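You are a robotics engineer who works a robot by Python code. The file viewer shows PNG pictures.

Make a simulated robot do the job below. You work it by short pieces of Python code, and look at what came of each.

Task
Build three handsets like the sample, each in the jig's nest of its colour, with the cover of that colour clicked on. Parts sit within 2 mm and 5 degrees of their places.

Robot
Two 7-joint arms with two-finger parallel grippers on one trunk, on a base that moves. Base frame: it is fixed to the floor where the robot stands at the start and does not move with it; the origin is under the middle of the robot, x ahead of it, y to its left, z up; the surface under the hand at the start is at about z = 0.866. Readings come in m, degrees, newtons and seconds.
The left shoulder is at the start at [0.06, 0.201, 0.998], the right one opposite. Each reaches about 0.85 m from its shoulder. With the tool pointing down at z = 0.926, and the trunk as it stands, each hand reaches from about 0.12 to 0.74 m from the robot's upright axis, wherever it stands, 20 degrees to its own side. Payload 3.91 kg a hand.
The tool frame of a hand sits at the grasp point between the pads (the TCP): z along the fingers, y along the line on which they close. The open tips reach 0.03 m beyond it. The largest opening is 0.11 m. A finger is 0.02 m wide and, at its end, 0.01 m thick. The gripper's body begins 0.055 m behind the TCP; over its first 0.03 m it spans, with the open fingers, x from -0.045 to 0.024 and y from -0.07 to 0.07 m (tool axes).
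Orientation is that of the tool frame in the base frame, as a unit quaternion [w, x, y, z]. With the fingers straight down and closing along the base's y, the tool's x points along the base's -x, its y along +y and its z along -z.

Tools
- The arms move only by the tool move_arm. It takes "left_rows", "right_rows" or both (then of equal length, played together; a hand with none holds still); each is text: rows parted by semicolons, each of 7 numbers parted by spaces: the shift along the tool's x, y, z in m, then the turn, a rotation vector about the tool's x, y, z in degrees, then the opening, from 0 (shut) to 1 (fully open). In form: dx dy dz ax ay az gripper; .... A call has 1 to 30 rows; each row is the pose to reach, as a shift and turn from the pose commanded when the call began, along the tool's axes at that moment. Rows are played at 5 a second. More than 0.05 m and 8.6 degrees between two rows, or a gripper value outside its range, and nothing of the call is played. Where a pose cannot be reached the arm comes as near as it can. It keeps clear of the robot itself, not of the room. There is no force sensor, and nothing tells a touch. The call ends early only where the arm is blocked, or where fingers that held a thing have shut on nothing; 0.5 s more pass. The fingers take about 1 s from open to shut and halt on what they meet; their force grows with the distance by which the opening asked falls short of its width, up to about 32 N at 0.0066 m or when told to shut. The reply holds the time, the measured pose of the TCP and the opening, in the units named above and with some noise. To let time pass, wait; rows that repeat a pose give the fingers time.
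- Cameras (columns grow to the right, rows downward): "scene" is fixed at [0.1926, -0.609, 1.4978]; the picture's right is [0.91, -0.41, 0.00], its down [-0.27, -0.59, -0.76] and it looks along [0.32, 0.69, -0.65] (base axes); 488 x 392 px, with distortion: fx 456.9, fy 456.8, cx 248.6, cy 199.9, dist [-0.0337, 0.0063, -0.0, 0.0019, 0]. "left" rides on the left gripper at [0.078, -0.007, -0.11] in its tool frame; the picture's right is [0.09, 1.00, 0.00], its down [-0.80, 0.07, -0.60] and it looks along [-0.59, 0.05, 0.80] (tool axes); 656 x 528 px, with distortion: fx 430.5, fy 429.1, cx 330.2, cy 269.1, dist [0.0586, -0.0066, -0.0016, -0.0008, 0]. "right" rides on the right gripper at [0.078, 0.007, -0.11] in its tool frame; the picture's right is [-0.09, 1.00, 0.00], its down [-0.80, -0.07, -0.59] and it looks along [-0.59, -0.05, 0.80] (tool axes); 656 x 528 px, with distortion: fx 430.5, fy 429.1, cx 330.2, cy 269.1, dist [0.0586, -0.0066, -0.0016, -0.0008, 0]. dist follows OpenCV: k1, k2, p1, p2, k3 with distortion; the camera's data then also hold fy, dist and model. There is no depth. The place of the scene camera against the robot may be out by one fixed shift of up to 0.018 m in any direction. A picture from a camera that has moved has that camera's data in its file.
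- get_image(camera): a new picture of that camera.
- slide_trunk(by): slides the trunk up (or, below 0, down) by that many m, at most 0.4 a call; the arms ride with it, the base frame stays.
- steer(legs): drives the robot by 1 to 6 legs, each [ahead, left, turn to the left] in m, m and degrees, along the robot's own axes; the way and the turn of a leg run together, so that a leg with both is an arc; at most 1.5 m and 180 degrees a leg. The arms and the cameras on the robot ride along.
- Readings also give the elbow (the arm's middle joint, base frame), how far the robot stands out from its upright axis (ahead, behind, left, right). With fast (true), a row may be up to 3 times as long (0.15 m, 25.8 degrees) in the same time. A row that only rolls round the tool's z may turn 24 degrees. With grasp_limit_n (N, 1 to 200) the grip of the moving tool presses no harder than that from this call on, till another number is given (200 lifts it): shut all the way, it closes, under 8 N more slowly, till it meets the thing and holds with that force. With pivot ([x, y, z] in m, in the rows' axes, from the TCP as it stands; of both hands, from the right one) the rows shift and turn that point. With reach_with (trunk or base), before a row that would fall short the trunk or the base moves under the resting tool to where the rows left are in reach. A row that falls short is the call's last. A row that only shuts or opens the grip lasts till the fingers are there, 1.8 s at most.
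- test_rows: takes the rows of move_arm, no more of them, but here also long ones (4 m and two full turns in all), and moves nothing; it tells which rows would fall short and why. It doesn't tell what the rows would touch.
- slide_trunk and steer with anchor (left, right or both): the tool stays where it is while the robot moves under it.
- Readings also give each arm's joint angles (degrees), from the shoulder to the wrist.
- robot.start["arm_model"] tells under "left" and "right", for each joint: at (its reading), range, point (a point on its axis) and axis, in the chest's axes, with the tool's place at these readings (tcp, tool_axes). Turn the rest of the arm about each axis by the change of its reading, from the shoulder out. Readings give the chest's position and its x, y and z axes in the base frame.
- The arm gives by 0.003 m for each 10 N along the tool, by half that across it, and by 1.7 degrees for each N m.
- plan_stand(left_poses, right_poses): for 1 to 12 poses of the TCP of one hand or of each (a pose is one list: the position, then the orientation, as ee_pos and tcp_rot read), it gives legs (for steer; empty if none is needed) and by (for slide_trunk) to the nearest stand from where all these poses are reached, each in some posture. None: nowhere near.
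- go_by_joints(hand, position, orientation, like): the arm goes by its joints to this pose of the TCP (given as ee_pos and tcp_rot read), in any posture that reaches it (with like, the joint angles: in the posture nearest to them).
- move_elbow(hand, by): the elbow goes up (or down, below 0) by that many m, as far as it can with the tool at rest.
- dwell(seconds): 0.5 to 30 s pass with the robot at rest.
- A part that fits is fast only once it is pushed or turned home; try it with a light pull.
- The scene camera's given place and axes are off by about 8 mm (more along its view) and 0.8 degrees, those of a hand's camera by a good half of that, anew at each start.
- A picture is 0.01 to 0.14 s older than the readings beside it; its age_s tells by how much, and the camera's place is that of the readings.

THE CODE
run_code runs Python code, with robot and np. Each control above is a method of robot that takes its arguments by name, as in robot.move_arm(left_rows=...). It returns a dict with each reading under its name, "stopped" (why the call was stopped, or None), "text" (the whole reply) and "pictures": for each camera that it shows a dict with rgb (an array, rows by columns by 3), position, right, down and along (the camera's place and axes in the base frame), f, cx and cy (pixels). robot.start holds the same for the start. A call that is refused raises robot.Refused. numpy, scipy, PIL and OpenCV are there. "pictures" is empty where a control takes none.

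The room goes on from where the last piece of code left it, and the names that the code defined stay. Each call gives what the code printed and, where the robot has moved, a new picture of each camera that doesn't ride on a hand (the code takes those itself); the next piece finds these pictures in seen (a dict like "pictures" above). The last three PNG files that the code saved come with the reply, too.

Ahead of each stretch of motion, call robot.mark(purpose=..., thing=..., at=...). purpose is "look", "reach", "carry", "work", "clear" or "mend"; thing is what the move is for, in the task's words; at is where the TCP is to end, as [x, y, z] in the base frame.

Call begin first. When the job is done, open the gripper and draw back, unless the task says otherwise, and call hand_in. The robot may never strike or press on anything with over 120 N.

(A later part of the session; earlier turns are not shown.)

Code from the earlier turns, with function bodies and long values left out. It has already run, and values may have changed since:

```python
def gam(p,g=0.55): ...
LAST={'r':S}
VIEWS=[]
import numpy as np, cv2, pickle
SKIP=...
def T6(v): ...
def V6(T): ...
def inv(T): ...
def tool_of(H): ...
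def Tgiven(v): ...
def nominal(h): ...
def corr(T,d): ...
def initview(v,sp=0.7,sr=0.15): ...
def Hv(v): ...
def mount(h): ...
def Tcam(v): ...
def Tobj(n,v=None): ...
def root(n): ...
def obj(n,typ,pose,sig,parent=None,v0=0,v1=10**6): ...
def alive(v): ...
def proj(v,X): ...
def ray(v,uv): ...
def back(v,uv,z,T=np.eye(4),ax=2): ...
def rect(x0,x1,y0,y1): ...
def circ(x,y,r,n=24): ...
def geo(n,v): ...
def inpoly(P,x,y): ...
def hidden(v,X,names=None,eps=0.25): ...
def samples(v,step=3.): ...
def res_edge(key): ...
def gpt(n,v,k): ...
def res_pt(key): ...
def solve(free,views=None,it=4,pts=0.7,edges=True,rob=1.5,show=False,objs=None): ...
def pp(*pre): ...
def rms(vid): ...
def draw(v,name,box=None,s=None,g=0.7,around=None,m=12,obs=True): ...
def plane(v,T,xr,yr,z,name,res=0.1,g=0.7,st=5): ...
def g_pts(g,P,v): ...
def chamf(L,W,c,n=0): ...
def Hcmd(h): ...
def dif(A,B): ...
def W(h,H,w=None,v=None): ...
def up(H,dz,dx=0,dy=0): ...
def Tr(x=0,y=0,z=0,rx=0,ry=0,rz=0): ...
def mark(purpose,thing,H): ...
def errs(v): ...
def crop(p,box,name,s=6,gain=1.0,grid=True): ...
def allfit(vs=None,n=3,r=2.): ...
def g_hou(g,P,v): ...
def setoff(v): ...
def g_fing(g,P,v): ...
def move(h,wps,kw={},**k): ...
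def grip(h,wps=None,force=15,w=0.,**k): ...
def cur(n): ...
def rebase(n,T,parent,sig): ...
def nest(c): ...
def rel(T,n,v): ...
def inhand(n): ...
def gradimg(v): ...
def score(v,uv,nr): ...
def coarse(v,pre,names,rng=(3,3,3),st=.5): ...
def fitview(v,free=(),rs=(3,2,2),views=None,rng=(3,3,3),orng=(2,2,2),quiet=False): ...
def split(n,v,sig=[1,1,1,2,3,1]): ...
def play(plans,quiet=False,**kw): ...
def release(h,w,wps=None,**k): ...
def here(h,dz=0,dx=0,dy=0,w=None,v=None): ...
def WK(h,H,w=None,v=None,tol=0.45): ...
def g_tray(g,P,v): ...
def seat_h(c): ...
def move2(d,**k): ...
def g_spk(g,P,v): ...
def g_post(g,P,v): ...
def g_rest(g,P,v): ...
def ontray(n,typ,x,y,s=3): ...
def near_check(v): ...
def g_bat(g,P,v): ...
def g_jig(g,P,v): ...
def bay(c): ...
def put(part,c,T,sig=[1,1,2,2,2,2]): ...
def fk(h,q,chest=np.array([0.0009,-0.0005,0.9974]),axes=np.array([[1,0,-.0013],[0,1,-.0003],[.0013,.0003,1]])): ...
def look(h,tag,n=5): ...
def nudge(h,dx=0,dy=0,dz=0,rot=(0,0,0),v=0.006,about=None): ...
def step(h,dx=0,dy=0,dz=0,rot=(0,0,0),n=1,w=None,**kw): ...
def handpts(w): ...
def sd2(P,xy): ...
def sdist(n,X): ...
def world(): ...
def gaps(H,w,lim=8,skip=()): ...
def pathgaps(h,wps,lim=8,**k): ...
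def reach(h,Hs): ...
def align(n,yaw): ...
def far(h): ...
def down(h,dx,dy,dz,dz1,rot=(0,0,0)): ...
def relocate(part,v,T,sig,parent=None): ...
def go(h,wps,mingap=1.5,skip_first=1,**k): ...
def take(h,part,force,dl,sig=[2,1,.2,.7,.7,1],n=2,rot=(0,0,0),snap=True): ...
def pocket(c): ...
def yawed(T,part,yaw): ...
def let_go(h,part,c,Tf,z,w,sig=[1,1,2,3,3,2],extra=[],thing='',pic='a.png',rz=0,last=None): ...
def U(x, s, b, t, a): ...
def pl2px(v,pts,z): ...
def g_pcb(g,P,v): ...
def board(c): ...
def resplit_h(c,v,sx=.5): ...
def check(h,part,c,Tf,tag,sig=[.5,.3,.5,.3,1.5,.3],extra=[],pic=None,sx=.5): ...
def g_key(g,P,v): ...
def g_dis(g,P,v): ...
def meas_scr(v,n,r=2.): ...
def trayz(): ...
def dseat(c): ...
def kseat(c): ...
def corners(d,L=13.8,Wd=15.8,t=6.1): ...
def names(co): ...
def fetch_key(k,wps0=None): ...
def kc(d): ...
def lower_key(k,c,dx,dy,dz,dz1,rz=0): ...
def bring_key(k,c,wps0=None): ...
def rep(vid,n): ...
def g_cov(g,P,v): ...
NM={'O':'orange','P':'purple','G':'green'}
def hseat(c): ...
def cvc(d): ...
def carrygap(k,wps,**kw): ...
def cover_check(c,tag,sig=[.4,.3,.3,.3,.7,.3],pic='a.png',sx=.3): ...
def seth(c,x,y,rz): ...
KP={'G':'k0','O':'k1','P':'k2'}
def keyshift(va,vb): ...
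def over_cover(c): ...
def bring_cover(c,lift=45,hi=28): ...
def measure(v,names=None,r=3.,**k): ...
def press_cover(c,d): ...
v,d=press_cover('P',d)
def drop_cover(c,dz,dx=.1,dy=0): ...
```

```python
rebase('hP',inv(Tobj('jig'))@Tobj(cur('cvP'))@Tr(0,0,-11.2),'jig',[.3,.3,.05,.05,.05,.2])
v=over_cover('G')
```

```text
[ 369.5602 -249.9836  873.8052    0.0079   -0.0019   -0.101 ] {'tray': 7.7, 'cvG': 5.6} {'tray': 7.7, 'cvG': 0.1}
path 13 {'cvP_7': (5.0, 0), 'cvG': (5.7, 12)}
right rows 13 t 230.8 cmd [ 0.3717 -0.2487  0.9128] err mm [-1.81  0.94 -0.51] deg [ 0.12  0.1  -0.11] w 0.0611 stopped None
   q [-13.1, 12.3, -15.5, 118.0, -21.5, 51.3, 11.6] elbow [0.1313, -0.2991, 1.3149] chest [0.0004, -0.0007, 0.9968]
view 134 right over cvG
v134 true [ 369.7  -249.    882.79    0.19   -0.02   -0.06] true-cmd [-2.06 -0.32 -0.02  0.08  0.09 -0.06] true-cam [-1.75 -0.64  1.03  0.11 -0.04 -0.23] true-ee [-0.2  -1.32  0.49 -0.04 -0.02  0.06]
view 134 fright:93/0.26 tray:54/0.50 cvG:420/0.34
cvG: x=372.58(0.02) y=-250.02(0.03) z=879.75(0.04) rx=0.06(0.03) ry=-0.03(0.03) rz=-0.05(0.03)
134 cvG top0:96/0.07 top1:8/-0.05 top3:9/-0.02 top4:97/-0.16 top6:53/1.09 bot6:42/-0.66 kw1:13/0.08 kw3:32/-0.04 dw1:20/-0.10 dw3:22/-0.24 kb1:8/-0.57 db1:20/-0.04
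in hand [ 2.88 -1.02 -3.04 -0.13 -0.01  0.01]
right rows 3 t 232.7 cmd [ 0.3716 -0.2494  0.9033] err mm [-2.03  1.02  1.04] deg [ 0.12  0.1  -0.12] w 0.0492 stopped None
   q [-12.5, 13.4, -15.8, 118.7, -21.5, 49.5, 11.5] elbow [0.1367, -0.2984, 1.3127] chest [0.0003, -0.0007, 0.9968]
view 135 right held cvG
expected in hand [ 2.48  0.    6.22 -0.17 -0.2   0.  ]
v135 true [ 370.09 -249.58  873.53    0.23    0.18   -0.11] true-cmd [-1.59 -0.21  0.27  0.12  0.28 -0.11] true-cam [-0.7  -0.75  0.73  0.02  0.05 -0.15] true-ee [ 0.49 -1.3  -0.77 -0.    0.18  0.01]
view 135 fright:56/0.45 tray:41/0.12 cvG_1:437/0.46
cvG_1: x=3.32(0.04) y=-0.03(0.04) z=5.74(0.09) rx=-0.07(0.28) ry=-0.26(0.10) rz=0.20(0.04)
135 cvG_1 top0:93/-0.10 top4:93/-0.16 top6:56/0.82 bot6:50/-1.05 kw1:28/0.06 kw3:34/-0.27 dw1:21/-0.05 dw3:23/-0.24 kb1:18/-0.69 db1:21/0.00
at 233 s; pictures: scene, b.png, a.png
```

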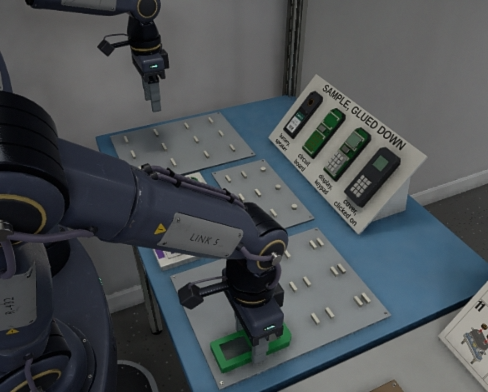

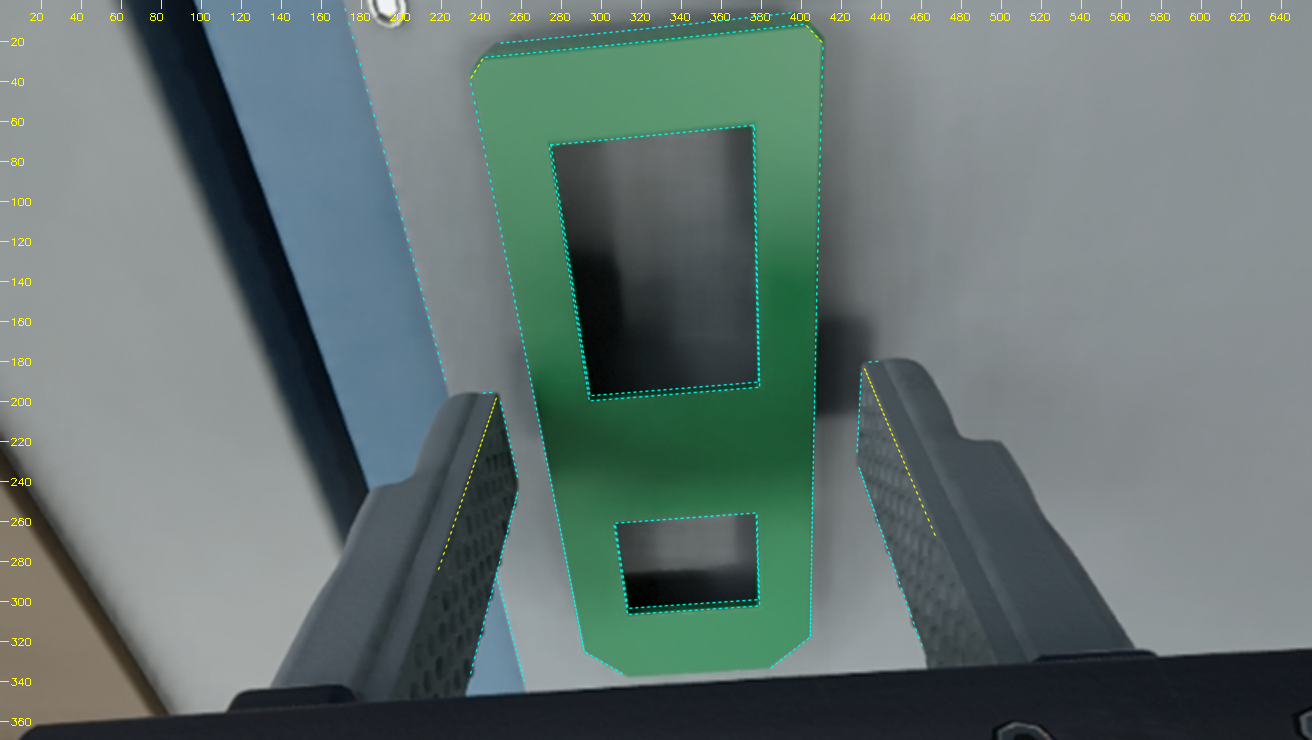

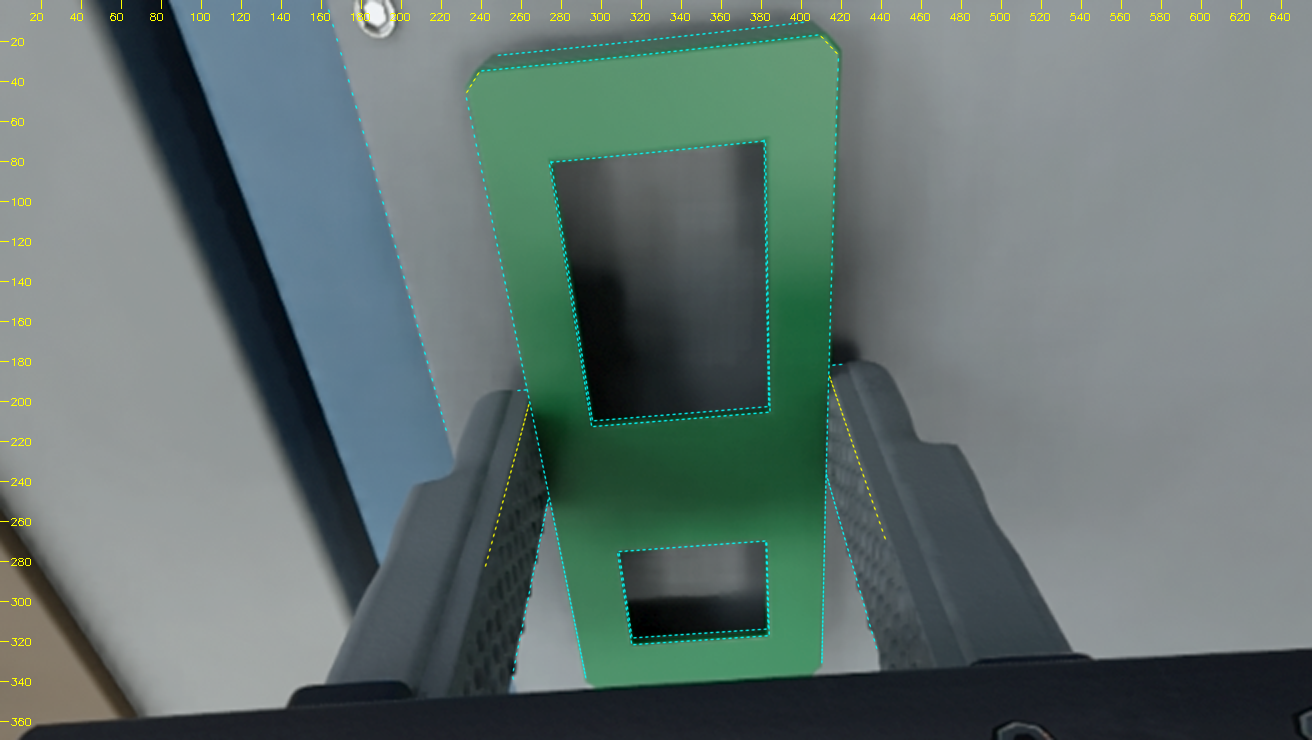

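```python
seth('G',.1,79.48,-.05)
v,d,C=bring_cover('G',lift=47,hi=30); draw(v,'b.png',obs=False)
```

```text
[374.8325 169.548  896.1636   0.0693   0.2119  -0.315 ] {} {}
[('tray', 7.9), ('tray', 30.5), ('tray', 45.8), ('tray', 46.7), ('tray', 47.1), ('tray', 47.6), ('tray', 48.0), ('tray', 48.5), ('cvP_7', 25.3), ('k2_7', 19.4), ('cvP_7', 21.3), ('k2_7', 20.3), ('k1_10', 21.0), ('k1_10', 21.4), ('k0_7', 21.8), ('k0_7', 22.1), ('k0_7', 16.8), ('c2_12', 8.0), ('c2_12', 4.1)]
right rows 19 t 237.6 cmd [0.3772 0.1706 0.9262] err mm [-2.09 -3.11  1.24] deg [0.04 0.   0.05] w 0.0492 stopped None
   q [-50.4, 52.3, 1.5, 78.9, -14.7, 65.4, 59.6] elbow [0.234, -0.0788, 1.2644] chest [0.0026, 0.0016, 0.9984]
view 136 right cvG over
v136 true [375.04 167.78 897.7    0.4    0.15  -0.03] true-cmd [-2.09 -2.87  1.54  0.33  0.04  0.13] true-cam [-0.33  0.32  0.75  0.31 -0.02 -0.07] true-ee [-0.    0.22  0.3   0.29  0.04  0.08]
view 136 fright:42/0.35 jig:255/0.65 tray:14/2.51 c2_12:11/0.28 k0_7:193/0.46 hO_27:31/0.96 cvO_6:306/0.58 k1_10:260/0.35 cvP_7:52/0.68 hP_27:44/0.42 cvG_2:385/0.23
cvG_2: x=3.11(0.03) y=0.04(0.04) z=6.17(0.07) rx=-0.12(0.23) ry=-0.04(0.09) rz=0.04(0.05)
hG_21: x=0.10(0.30) y=79.48(0.50) z=8.12(0.03) rx=0.00(0.05) ry=0.00(0.05) rz=-0.05(0.40)
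136 hG_21 none
==> part in target frame [-0.   -1.72 21.98  0.28  0.16  0.13]  tips over housing 15.81
bottom centre [-0.0447 -1.643   6.8761] corner heights FL FR NL NR [6.83 6.58 7.17 6.92]
136 cvG_2 top0:57/0.11 top4:88/0.04 top6:56/-0.07 bot6:49/-0.08 kw1:28/-0.09 kw3:25/0.31 dw1:21/-0.03 dw3:20/-0.08 kb1:20/-0.50 db1:21/-0.52
at 238 s; pictures: scene, a.png, b.png
```

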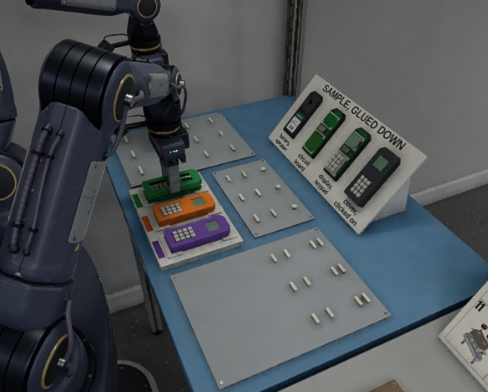

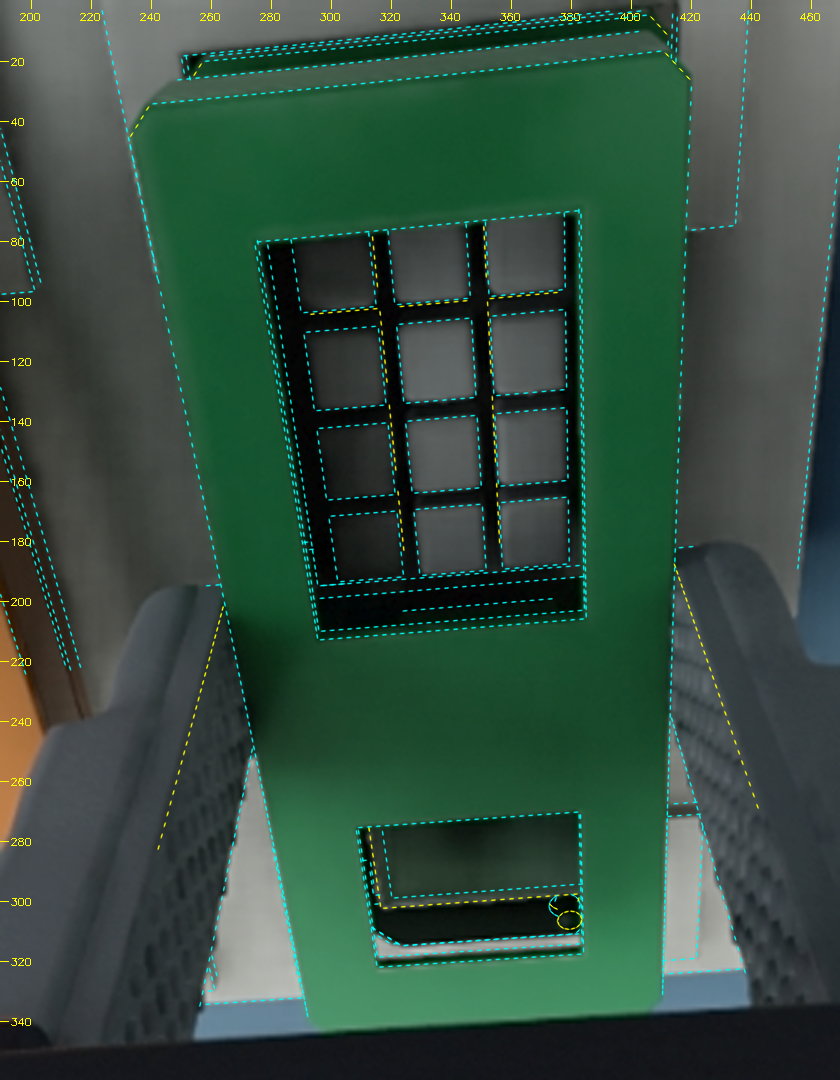

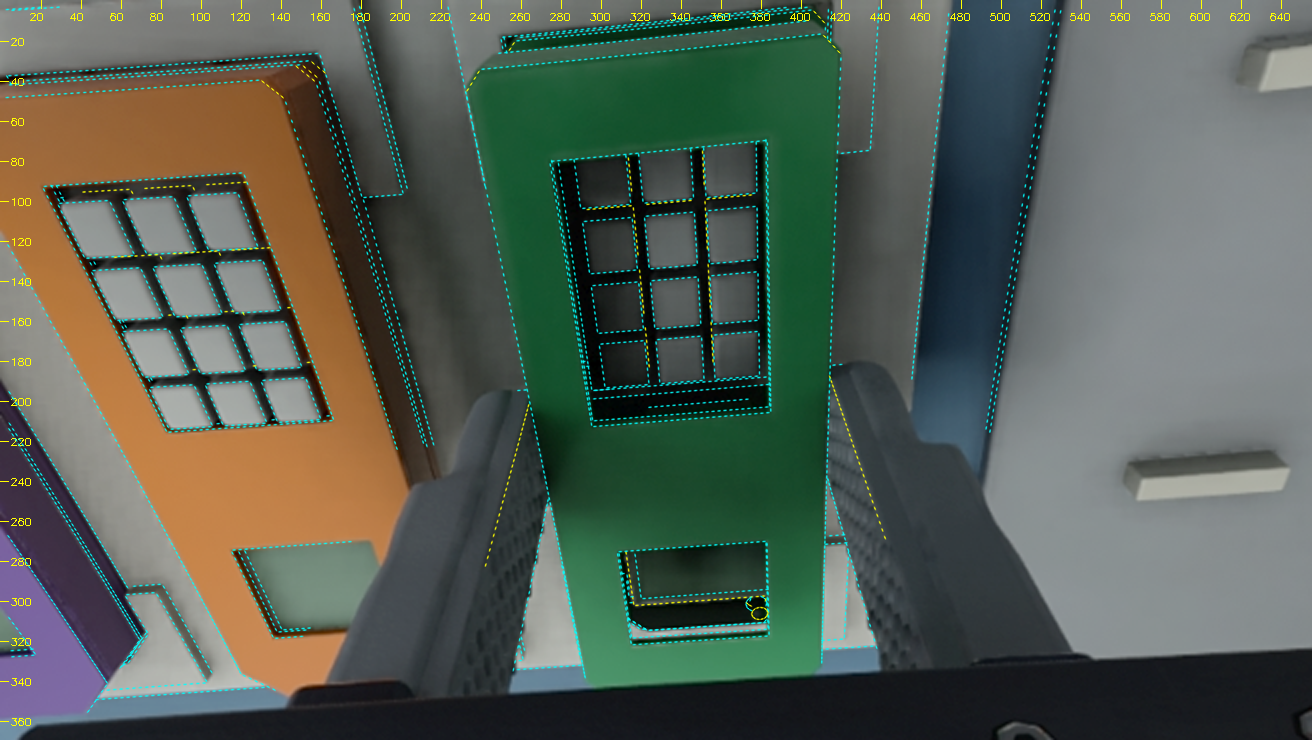

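```python
down('right',0,1.15,-5.0,-1.5,rot=(-.1,-.05,-.08))
v,d,C=cover_check('G','cvG lower',sig=[.2,.2,.1,.1,.1,.2],sx=.05)
```

```text
right rows 2 t 238.5 cmd [0.3772 0.1718 0.9212] err mm [-1.96 -1.51  0.64] deg [0.14 0.05 0.13] w 0.0492 stopped None
   q [-50.4, 52.9, 1.4, 78.7, -14.7, 64.9, 59.7] elbow [0.2347, -0.0742, 1.259] chest [0.0025, 0.0016, 0.9984]
view 137 right cvG lower
v137 true [375.18 169.69 893.49   0.43   0.12  -0.04] true-cmd [-1.95 -2.11  2.33  0.46  0.06  0.21] true-cam [-0.17 -1.44  0.55  0.26  0.02 -0.05] true-ee [ 0.04 -0.67  1.69  0.31  0.01  0.08]
view 137 fright:55/0.37 jig:289/0.59 tray:17/2.60 c2_12:7/0.16 k0_7:184/0.23 hO_27:39/0.89 cvO_6:301/0.47 k1_10:269/0.30 cvP_7:33/0.80 hP_27:38/0.45 cvG_3:418/0.21
cvG_3: x=3.12(0.02) y=0.05(0.03) z=6.19(0.06) rx=-0.12(0.10) ry=-0.03(0.06) rz=0.01(0.04)
hG_22: x=0.10(0.05) y=79.48(0.50) z=8.12(0.03) rx=0.00(0.05) ry=0.00(0.05) rz=-0.05(0.40)
137 hG_22 none
==> part in target frame [ 0.13  0.19 17.78  0.31  0.13  0.09]  tips over housing 11.60
bottom centre [0.0956 0.2703 2.6817] corner heights FL FR NL NR [2.67 2.4  2.96 2.69]
137 cvG_3 top0:84/0.10 top4:85/0.10 top6:56/-0.16 bot6:51/-0.11 kw1:28/-0.11 kw3:28/0.43 dw1:21/-0.06 dw3:21/-0.12 kb1:25/-0.48 db1:19/0.02
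at 238 s; pictures: scene, a.png
```

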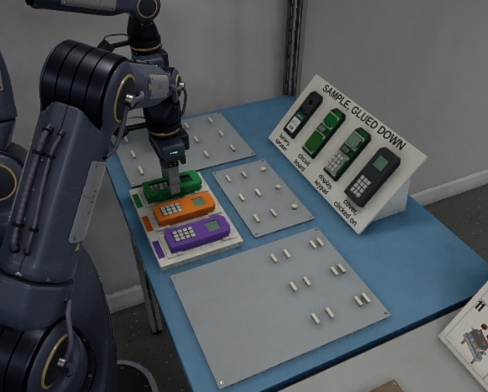

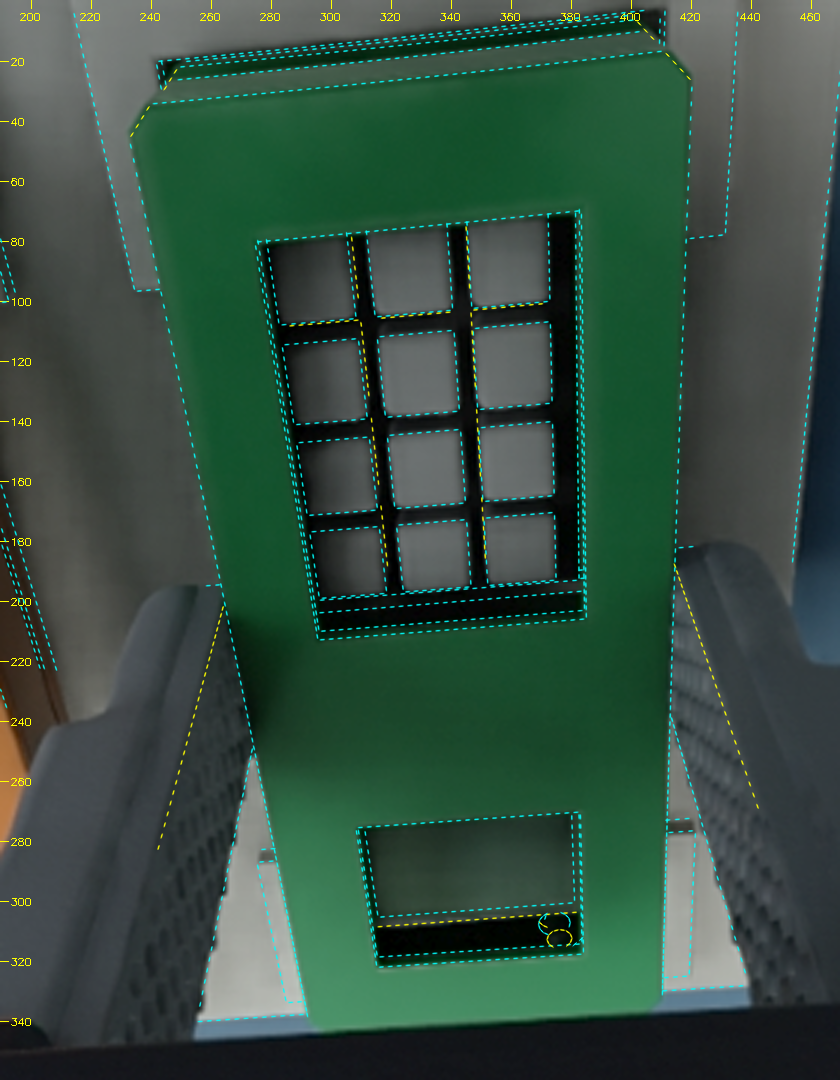

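```python
down('right',-.15,-.35,-1.5,0)
v,d,C=cover_check('G','cvG lower2',sig=[.2,.2,.1,.1,.1,.2],sx=.05)
if d[2]<16.9 and abs(d[0])<.6 and abs(d[1]+.1)<.6:
    v,d=press_cover('G',d+np.array([0,.1,0,0,0,0]))
```

```text
right rows 2 t 239.2 cmd [0.377  0.1715 0.9197] err mm [-2.61 -0.86  1.04] deg [0.14 0.05 0.13] w 0.0492 stopped None
   q [-50.4, 53.1, 1.4, 78.8, -14.7, 64.7, 59.8] elbow [0.2312, -0.0754, 1.26] chest [0.0026, 0.0016, 0.9984]
view 138 right cvG lower2
v138 true [375.25 170.1  891.15   0.37   0.15  -0.05] true-cmd [-1.74 -1.35  1.48  0.4   0.09  0.19] true-cam [ 0.49 -1.25  0.71  0.25 -0.03 -0.02] true-ee [ 0.91 -0.56  0.45  0.26  0.03  0.06]
view 138 fright:55/0.38 jig:291/0.70 tray:20/1.83 c2_12:14/0.12 k0_7:161/0.17 hO_27:37/1.15 cvO_6:309/0.51 k1_10:273/0.29 cvP_7:27/0.78 hP_27:36/0.47 cvG_4:390/0.20
cvG_4: x=3.10(0.02) y=0.05(0.03) z=6.20(0.06) rx=-0.12(0.10) ry=-0.04(0.07) rz=-0.01(0.04)
hG_23: x=0.10(0.05) y=79.48(0.50) z=8.12(0.03) rx=0.00(0.05) ry=0.00(0.05) rz=-0.05(0.40)
138 hG_23 none
==> part in target frame [ 0.18  0.61 15.45  0.26  0.15  0.06]  tips over housing 9.26
bottom centre [0.1433 0.6796 0.3501] corner heights FL FR NL NR [0.3  0.08 0.62 0.4 ]
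138 cvG_4 top0:87/0.07 top4:87/0.10 top6:54/-0.10 bot6:50/-0.05 kw1:28/-0.11 kw3:2/0.56 dw1:21/-0.04 dw3:22/-0.15 kb1:22/-0.48 db1:17/0.00
at 239 s; pictures: scene, a.png
```

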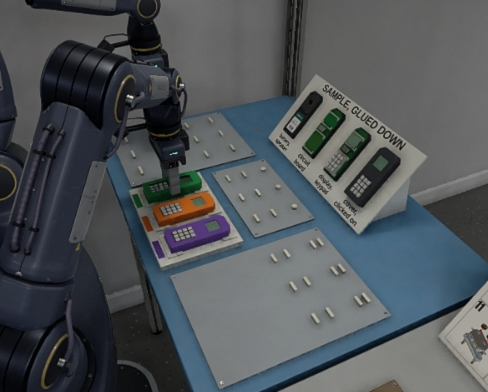

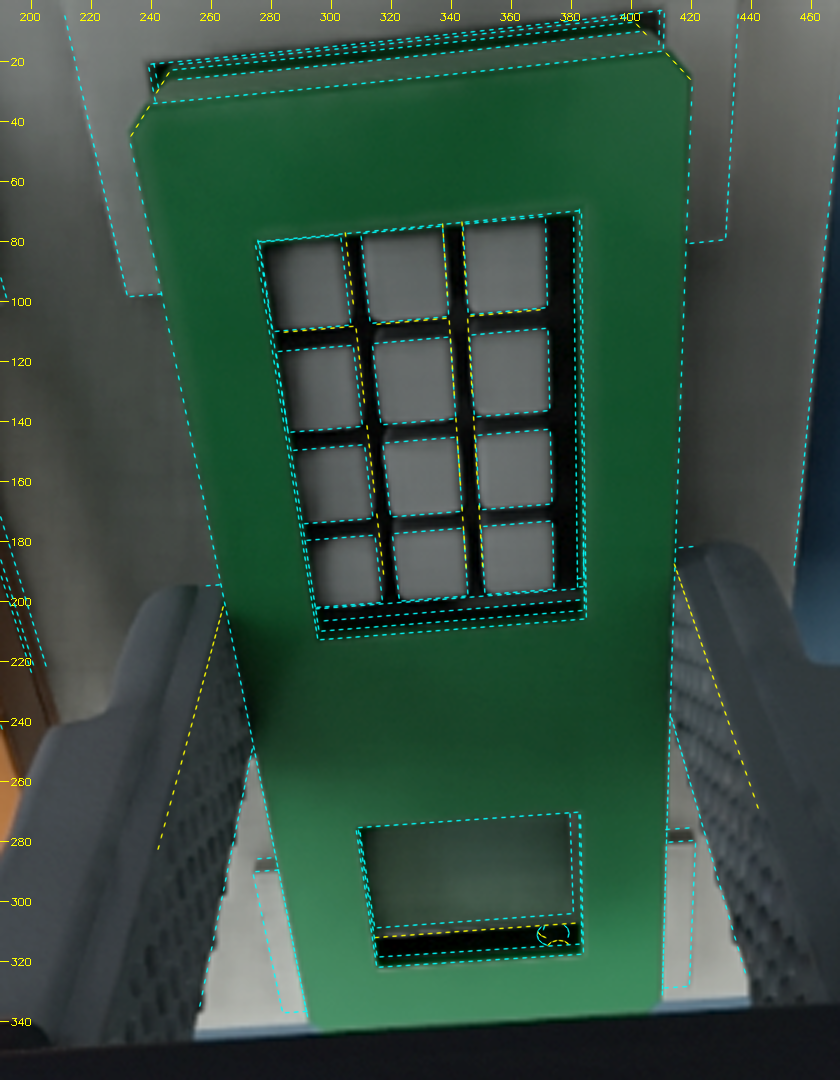

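```python
def press_cover(c,d,dx,dy):
    k='cv'+c; S=[.2,.2,.1,.1,.2,.2]
    mark('work',NM[c]+' cover',up(Hcmd('right'),11.5-d[2]))
    down('right',dx,dy,11.5-d[2],0)
    v1,d,C=cover_check(c,k+' on',sig=S,sx=.05)
    assert d[2]<13.5 and abs(d[4])<.8,'not engaged'
    load=dif(Hv(v1),Hcmd('right'))[2]; dz=-(11-load); print('press',dz)
    step('right',0,0,dz,n=3); S[2]=1
    vp,d,C=cover_check(c,k+' pressed',sig=S,sx=.05); keyshift(v1,vp)
    assert d[2]<12,'not home'
    dz=dif(Hv(vp),Hcmd('right'))[2]+1.0
    mark('work',NM[c]+' cover',up(Hcmd('right'),dz)); step('right',0,0,dz,n=3)
    v=look('right',k+' pulled'); keyshift(vp,v); SKIP[(v['id'],cur(KP[c]))]=['k','b']; fitview(v,[]); d=rel(hseat(c),k,v); print('pulled to',np.round(d,2)); draw(v,'b.png',box=(190,0,470,360),obs=False)
    return v,d
v,d=press_cover('G',d,-.25,-.7)
```

```text
right rows 2 t 239.9 cmd [0.3768 0.1708 0.9157] err mm [-2.56  0.54  0.79] deg [0.14 0.05 0.13] w 0.0492 stopped None
   q [-50.4, 53.4, 1.3, 79.1, -14.8, 64.1, 59.8] elbow [0.2345, -0.0705, 1.2585] chest [0.0024, 0.0015, 0.9984]
view 139 right cvG on
v139 true [375.18 169.53 886.95   0.34  -0.21   0.23] true-cmd [-1.56 -1.22  1.24  0.37 -0.27  0.47] true-cam [-1.53 -1.69 -0.78  0.23 -0.33  0.25] true-ee [ 1.04 -1.83  0.45  0.22 -0.33  0.34]
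view 139 fright:55/0.37 jig:245/0.63 tray:3/1.51 k0_7:210/0.27 hO_27:36/2.27 cvO_6:294/0.79 k1_10:296/0.32 cvP_7:24/0.33 hP_27:33/0.19 cvG_5:338/0.26
cvG_5: x=3.17(0.03) y=0.05(0.03) z=6.21(0.07) rx=-0.11(0.10) ry=0.03(0.08) rz=-0.00(0.04)
hG_24: x=0.10(0.05) y=79.48(0.50) z=8.12(0.03) rx=0.00(0.05) ry=0.00(0.05) rz=-0.05(0.40)
139 hG_24 none
==> part in target frame [ 0.14  0.05 11.28  0.23 -0.14  0.34]  tips over housing 5.06
bottom centre [ 0.1779  0.115  -3.8223] corner heights FL FR NL NR [-3.57 -3.77 -3.88 -4.08]
139 cvG_5 top0:90/0.06 top4:89/0.11 top6:56/-0.42 kw1:28/-0.20 kw3:31/0.25 dw1:21/0.01 dw3:23/-0.45
press -9.76454953755399
right rows 3 t 240.8 cmd [0.3768 0.1708 0.9059] err mm [-2.56  0.34 10.25] deg [ 0.37 -0.06  0.13] w 0.0492 stopped None
   q [-50.3, 53.5, 1.3, 79.1, -14.8, 63.8, 59.7] elbow [0.2342, -0.0736, 1.2576] chest [0.0007, 0.0003, 0.9978]
view 140 right cvG pressed
v140 true [375.22 169.53 886.64   0.54  -0.24   0.18] true-cmd [-1.51 -1.22 10.69  0.57 -0.31  0.43] true-cam [-0.38 -0.65  1.59  0.23 -0.25  0.1 ] true-ee [ 1.02 -1.75  0.44  0.2  -0.24  0.3 ]
view 140 fright:55/0.36 jig:246/0.73 tray:9/1.45 k0_7:210/0.27 hO_27:39/2.12 cvO_6:292/0.83 k1_10:294/0.31 cvP_7:22/0.33 hP_27:33/0.20 cvG_6:339/0.27
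cvG_6: x=3.16(0.04) y=0.05(0.03) z=6.22(0.09) rx=-0.11(0.10) ry=0.04(0.09) rz=-0.00(0.04)
hG_25: x=0.10(0.05) y=79.48(0.50) z=8.12(0.03) rx=0.00(0.05) ry=0.00(0.05) rz=-0.05(0.40)
140 hG_25 none
==> part in target frame [ 0.18  0.03 10.98  0.44 -0.16  0.3 ]  tips over housing 4.75
bottom centre [ 0.2189  0.1422 -4.1152] corner heights FL FR NL NR [-3.75 -4.13 -4.1  -4.48]
140 cvG_6 top0:89/0.08 top4:90/0.11 top6:55/-0.42 kw1:28/-0.24 kw3:32/0.28 dw1:21/0.00 dw3:23/-0.43 db1:1/0.39
keys: shift px [0.02 0.24] scale 1.0001 0.9990
right rows 3 t 241.6 cmd [0.3768 0.1708 0.9176] err mm [-2.46  0.44 -1.14] deg [0.26 0.05 0.13] w 0.0492 stopped None
   q [-50.3, 53.3, 1.3, 79.1, -14.7, 64.1, 59.7] elbow [0.2334, -0.0745, 1.2572] chest [0.0025, 0.0003, 0.996]
view 141 right cvG pulled
keys: shift px [-0.02 -0.17] scale 1.0002 1.0006
v141 true [375.25 170.05 887.53   0.32   0.2    0.  ] true-cmd [-1.48 -0.7  -0.12  0.35  0.14  0.25] true-cam [ 0.95 -1.7  -0.03  0.23 -0.05 -0.08] true-ee [ 1.01 -1.27  1.03  0.09  0.08  0.12]
view 141 fright:55/0.37 jig:290/0.60 tray:26/1.25 hO_27:37/1.14 cvO_6:293/0.51 k1_10:299/0.32 cvP_7:24/1.04 hP_27:33/0.80 cvG_6:347/0.29
pulled to [ 0.25  0.56 11.84  0.22  0.28  0.12]
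at 242 s; pictures: scene, a.png, b.png
```

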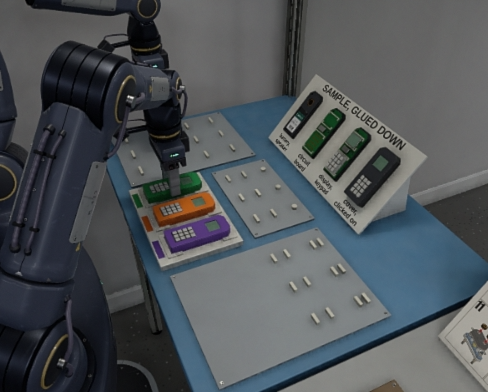

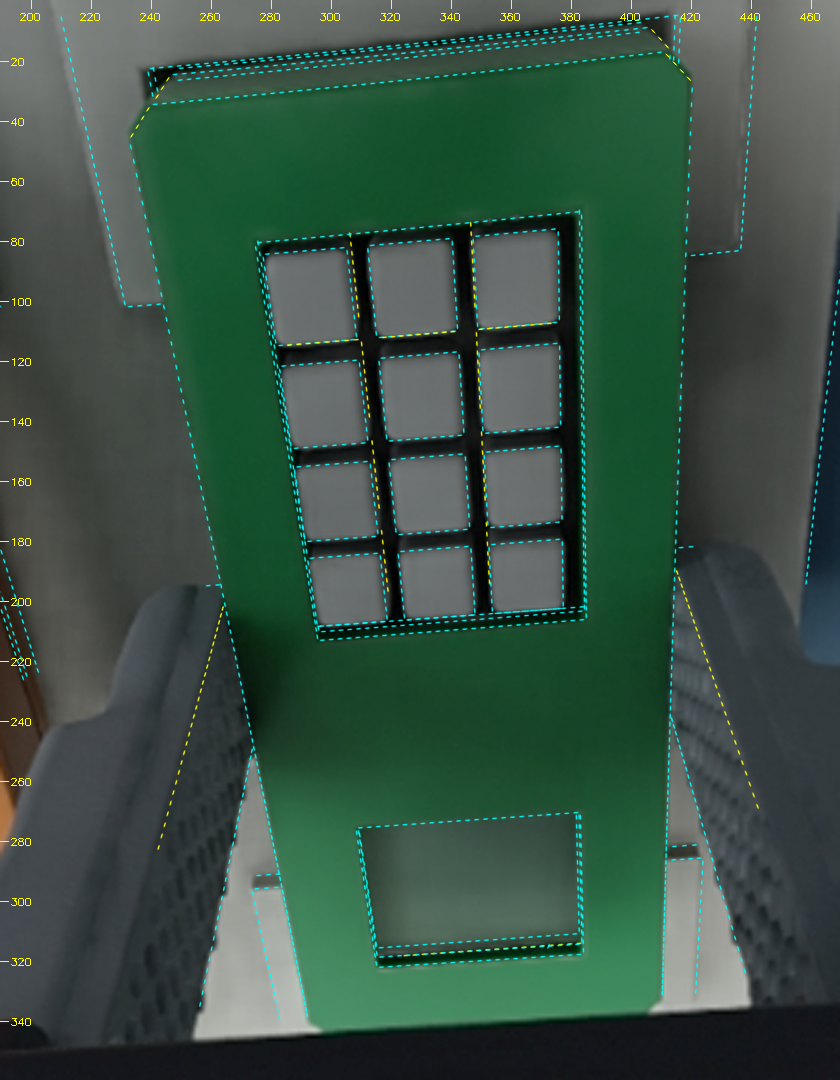

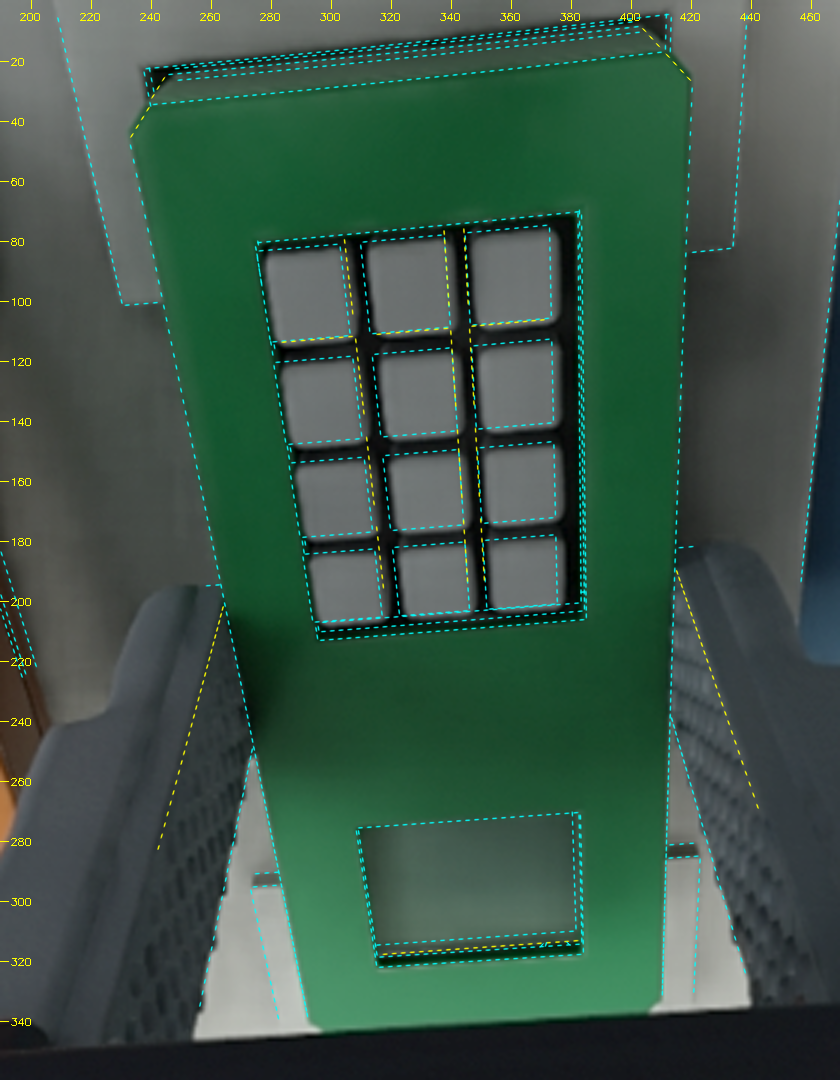

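```python
mark('work','green cover',up(Hcmd('right'),1.5)); step('right',0,0,1.5)
v=look('right','cvG pulled2'); keyshift(VIEWS[140],v); SKIP[(v['id'],cur('k0'))]=['k','b']; fitview(v,[]); d=rel(hseat('G'),'cvG',v); print('pulled to',np.round(d,2)); draw(v,'b.png',box=(190,0,470,360),obs=False)
```

```text
right rows 1 t 242.0 cmd [0.3768 0.1708 0.9191] err mm [-1.36 -0.36  0.16] deg [0.26 0.05 0.13] w 0.0492 stopped None
   q [-50.4, 53.0, 1.3, 79.3, -14.7, 64.2, 59.7] elbow [0.232, -0.0771, 1.2621] chest [0.0028, 0.0004, 0.9963]
view 142 right cvG pulled2
keys: shift px [ 0.   -0.12] scale 1.0002 1.0007
v142 true [374.74 169.41 889.31   0.37   0.15  -0.  ] true-cmd [-2.   -1.34  0.17  0.4   0.09  0.24] true-cam [ 0.56 -0.49  0.63  0.15 -0.07 -0.04] true-ee [-0.6  -1.11  0.01  0.14  0.04  0.11]
view 142 fright:55/0.37 jig:295/0.71 tray:24/1.12 hO_27:33/1.15 cvO_6:297/0.53 k1_10:292/0.31 cvP_7:28/0.98 hP_27:36/0.75 cvG_6:355/0.30
pulled to [-0.27 -0.09 13.63  0.27  0.23  0.11]
at 242 s; pictures: scene, b.png
```

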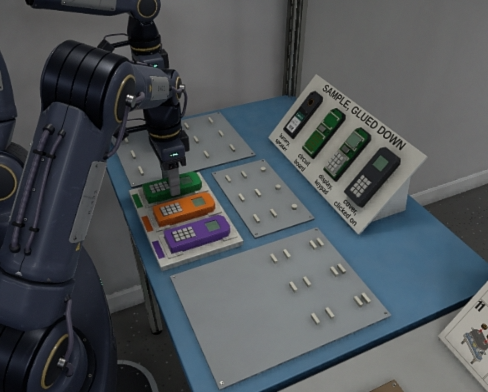

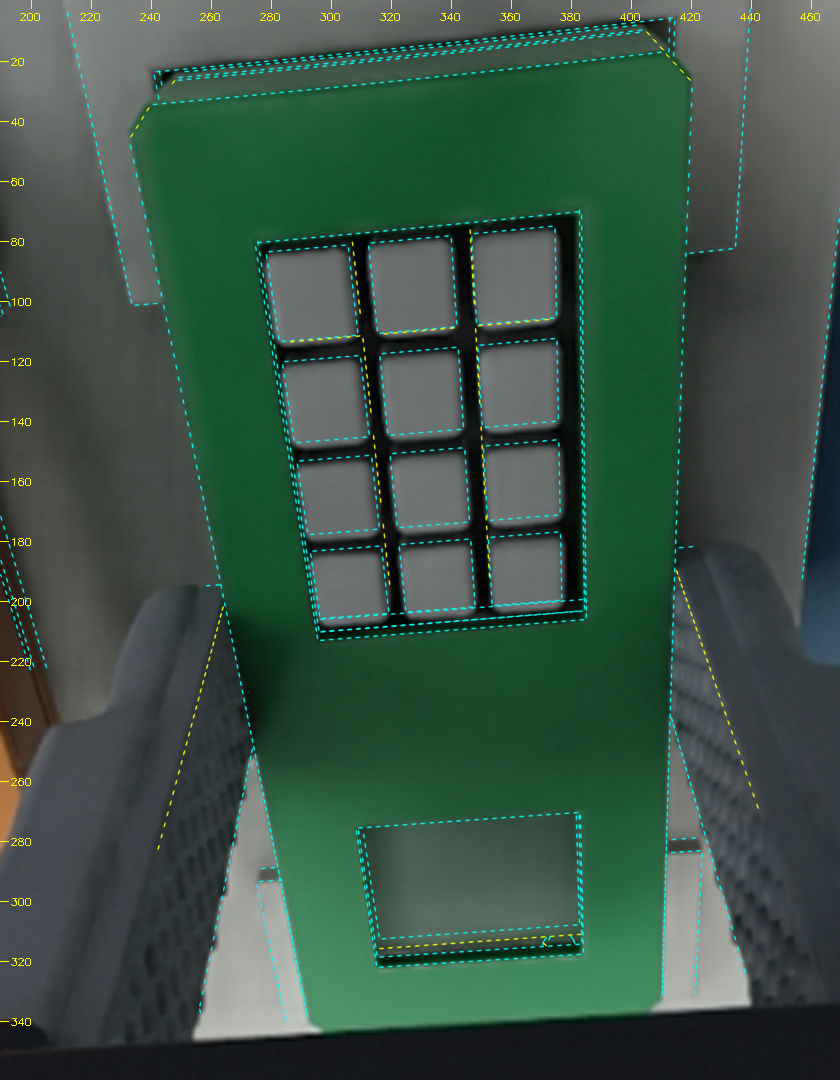

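```python
v=drop_cover('G',-3.0,.1,.1)
d=rel(nest('G'),'cvG',v); assert d[2]<12 and np.abs(d[3:5]).max()<.6
He=T6([380,110,1010,0,0,0]); mark('clear','green handset',He)
go('right',[here('right',45),W('right',He,75)],v=.19)
v=look('right','final'); N=[cur('cv'+c) for c in'POG']; Kn=[cur(KP[c]) for c in'POG']
N=[split('cv'+c,v,[1,1,1,1,1,1]) for c in'POG']; Kn=[split(KP[c],v,[1,1,.5,.3,.3,1]) for c in'POG']
fitview(v,N+Kn,orng=None)
for c,n,kn in zip('POG',N,Kn): print(c,'cover in nest',np.round(rel(nest(c),'cv'+c,v),2),'keys in cover',np.round(V6(inv(Tobj(n))@Tobj(kn)),2))
crop(gam(v,.8),(0,0,656,370),'a.png',2)
s_=look('scene','final'); crop(gam(s_,.8),(90,60,450,392),'b.png',4)
```

```text
right rows 1 t 242.7 cmd [0.3769 0.1709 0.9161] err mm [-1.26 -1.36  0.06] deg [ 0.37 -0.06  0.13] w 0.0492 stopped None
   q [-50.3, 53.1, 1.3, 79.6, -14.7, 63.8, 59.7] elbow [0.2328, -0.0746, 1.2609] chest [0.0027, 0.0005, 0.9964]
right rows 1 t 243.4 cmd [0.3769 0.1709 0.9161] err mm [-1.06 -1.96  0.16] deg [-0.2   0.4   0.13] w 0.0611 stopped None
   q [-50.4, 53.4, 1.2, 79.2, -14.7, 64.4, 59.7] elbow [0.2331, -0.0734, 1.2573] chest [0.0026, 0.0002, 0.9963]
view 143 right released cvG
v143 true [374.85 168.06 886.54  -0.1    0.39  -0.05] true-cmd [-1.99 -2.79  0.39 -0.07  0.33  0.19] true-cam [ 0.53 -1.32 -0.09  0.08 -0.06 -0.07] true-ee [-0.71 -0.72  0.23  0.13 -0.07  0.06]
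view 143 fright:89/0.23 jig:290/0.70 tray:31/0.84 hO_27:35/1.31 cvO_6:282/0.61 k1_10:296/0.32 cvP_7:26/0.97 hP_27:36/0.75 cvG_7:373/0.30 k0_8:210/0.20
==> cover on housing [-0.4  -0.06 11.73  0.04  0.26  0.09]  in nest [-0.35 -0.48 11.73  0.04  0.26  0.04]  keys in cover [-29.7   -0.92   0.98  -0.15  -0.05  -0.39]
path 8 {'cvG_7': (5.3, 0)}
right rows 8 t 245.4 cmd [0.3822 0.1111 1.04  ] err mm [-1.75 -1.   -0.9 ] deg [ 0.23  0.1  -0.15] w 0.0749 stopped None
   q [-48.7, 38.7, 1.4, 76.9, -13.7, 80.0, 54.2] elbow [0.1996, -0.144, 1.3025] chest [0.0026, 0.0, 0.9964]
view 144 right final
v144 true [ 380.57  109.05 1011.14    0.35    0.11    0.  ] true-cmd [-1.73 -2.05  1.14  0.35  0.21 -0.15] true-cam [-1.04  0.11 -0.28  0.09  0.07 -0.01] true-ee [ 0.07 -1.17  2.04  0.12  0.11  0.  ]
view 144 fright:88/0.19 jig:71/0.77 tray:15/0.27 rb0:45/0.24 rb1:43/0.19 rb2:32/0.25 rk0:51/0.48 rd1:23/0.44 rk1:11/0.46 cvP_8:198/0.10 cvO_7:126/0.12 cvG_8:147/0.16 k2_8:108/0.12 k1_11:23/0.09 k0_9:55/0.26
P cover in nest [ 0.4  -0.78 10.26  0.25 -0.42  0.19] keys in cover [-28.27   0.85   2.63  -0.36   0.68  -0.66]
O cover in nest [ 0.46 -0.51 10.67  0.41  0.01  0.12] keys in cover [-28.39   0.14   1.8   -0.39  -0.02  -0.61]
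G cover in nest [-0.76 -0.35 11.65 -0.23  0.14 -0.03] keys in cover [-29.27  -1.05   1.18   0.04  -0.01  -0.17]
view 145 scene final
at 245 s; pictures: scene, a.png, b.png
```

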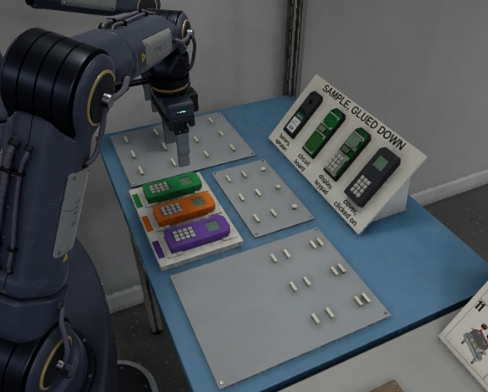

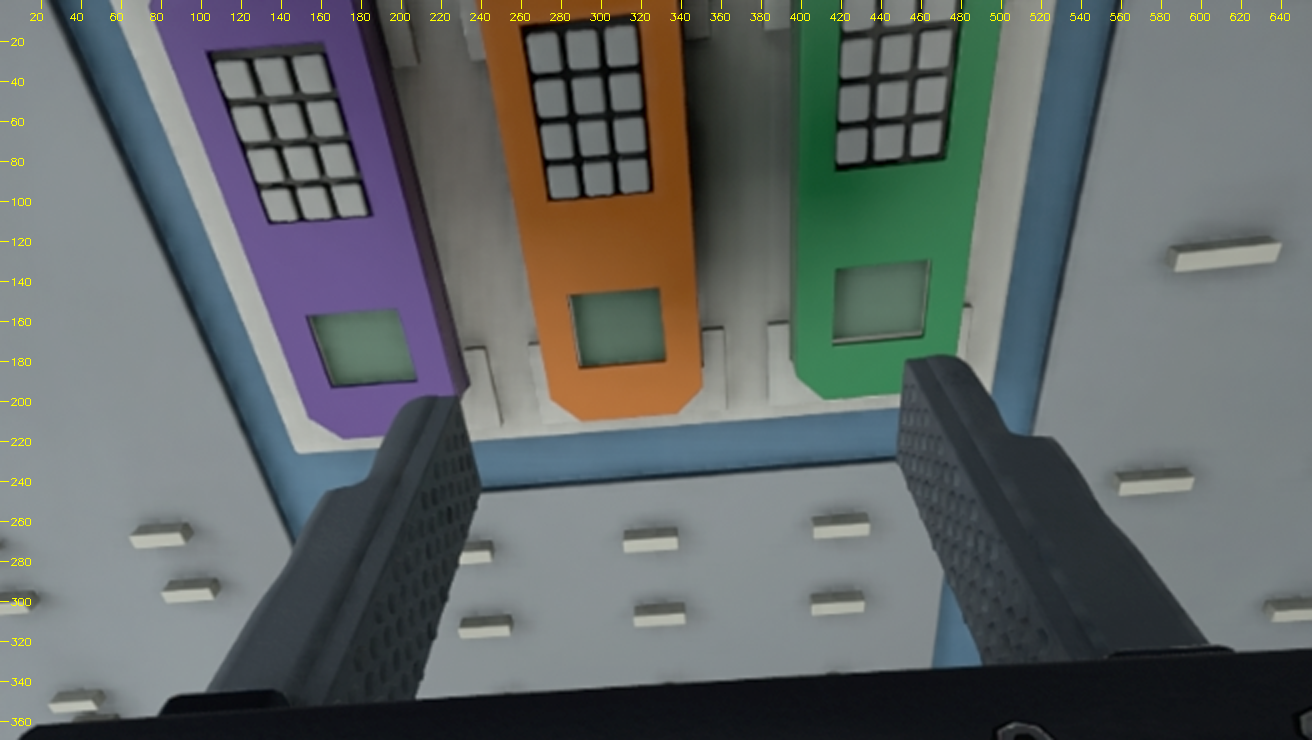

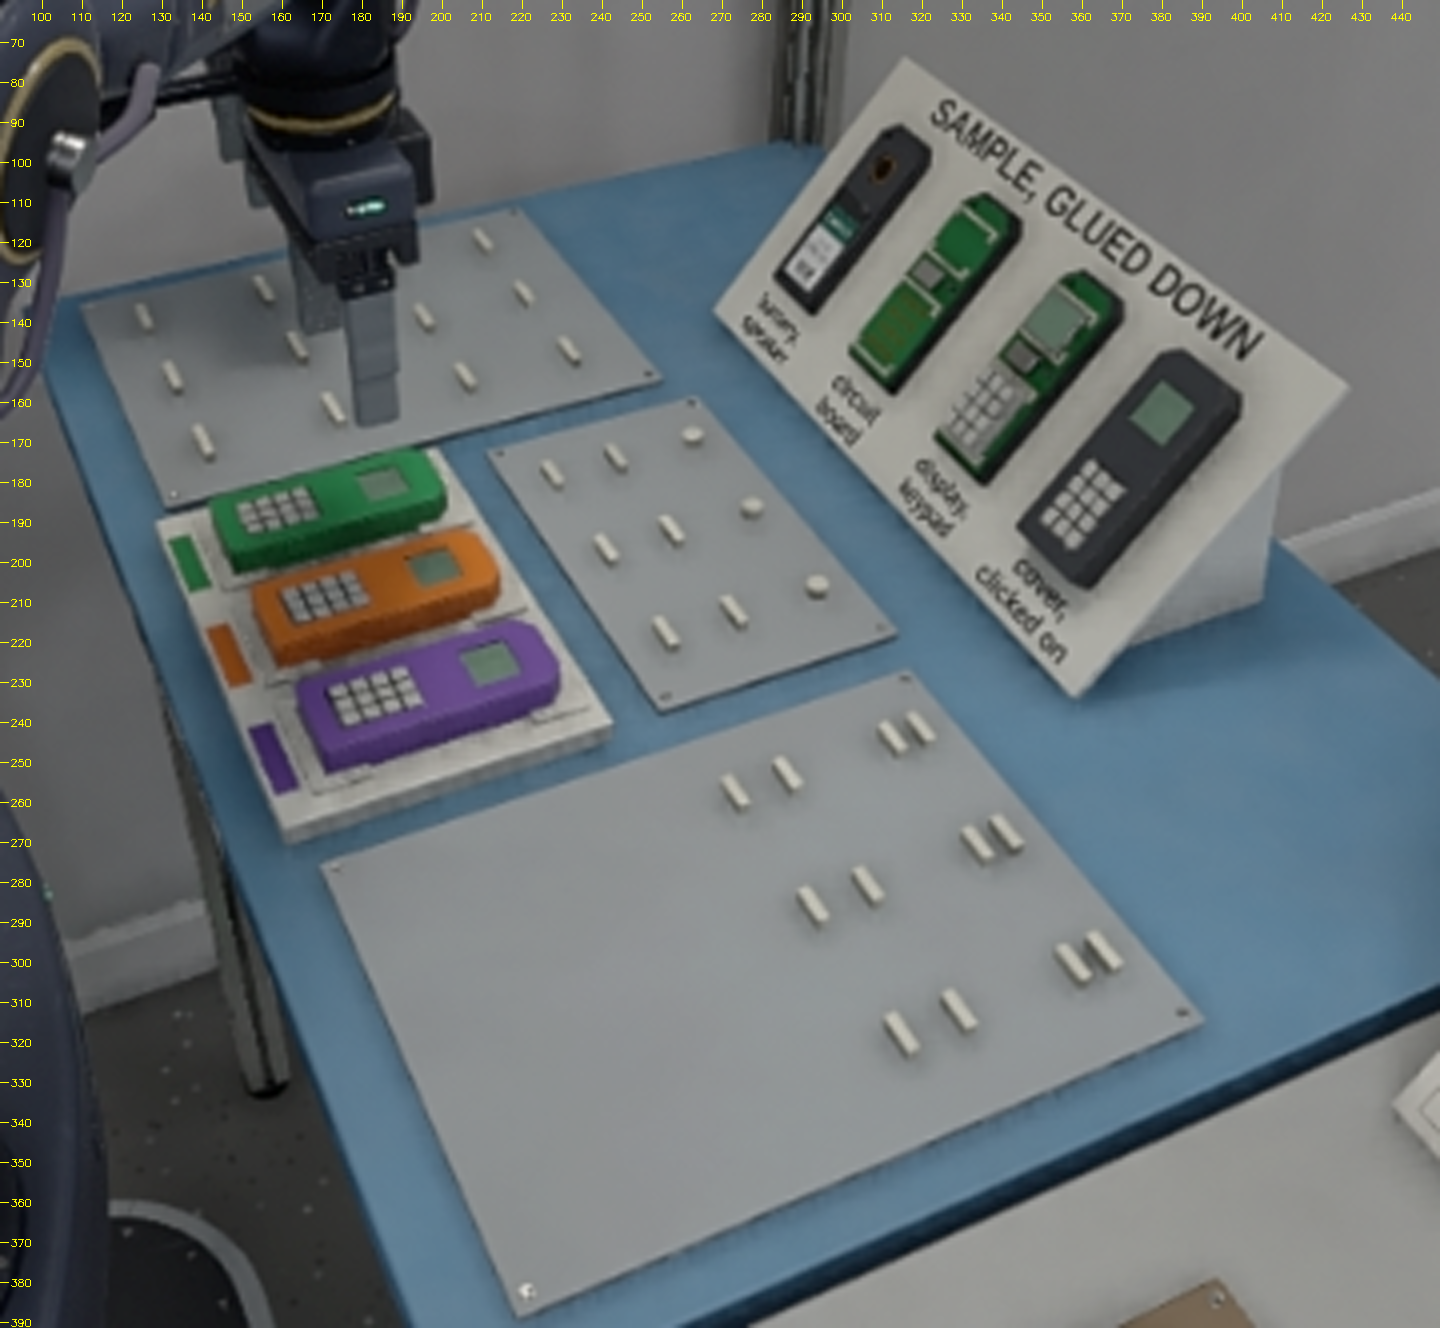

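```python
vl=look('left','final left'); fitview(vl,[],quiet=True)
n=cur('cvG'); ids=[144,vl['id']]
for i in ids: measure(VIEWS[i],r=2)
solve(N+Kn+['v%d'%i for i in ids]); rms(vl['id'])
for c,n,kn in zip('POG',N,Kn): print(c,'cover in nest',np.round(rel(nest(c),'cv'+c,vl),2),'keys in cover',np.round(V6(inv(Tobj(n))@Tobj(kn)),2))
crop(gam(vl,.6),(0,0,200,300),'a.png',4)
crop(gam(VIEWS[144],.55),(140,80,520,230),'b.png',4)
print(LAST['r']['left_grip_width'],LAST['r']['right_grip_width'],LAST['r']['left_ee_pos'],LAST['r']['right_ee_pos'])
```

```text
view 146 left final left
view 146 fleft:86/0.26 jig:55/0.36 tray:145/0.16 rb0:68/0.28 hG_25:31/0.31 cvG_8:21/0.12
P cover in nest [ 0.35 -0.66 10.63  0.48 -0.23  0.05] keys in cover [-28.24   0.68   2.16  -0.58   0.49  -0.53]
O cover in nest [ 0.46 -0.52 10.62  0.43 -0.01  0.12] keys in cover [-28.4    0.15   1.86  -0.41  -0.    -0.6 ]
G cover in nest [-0.8  -0.37 11.68 -0.4   0.22 -0.01] keys in cover [-29.24  -1.05   1.1    0.2   -0.09  -0.18]
0.0521 0.0749 [0.4009, 0.3606, 1.0181] [0.3805, 0.1101, 1.0391]
at 245 s; pictures: a.png, b.png
```

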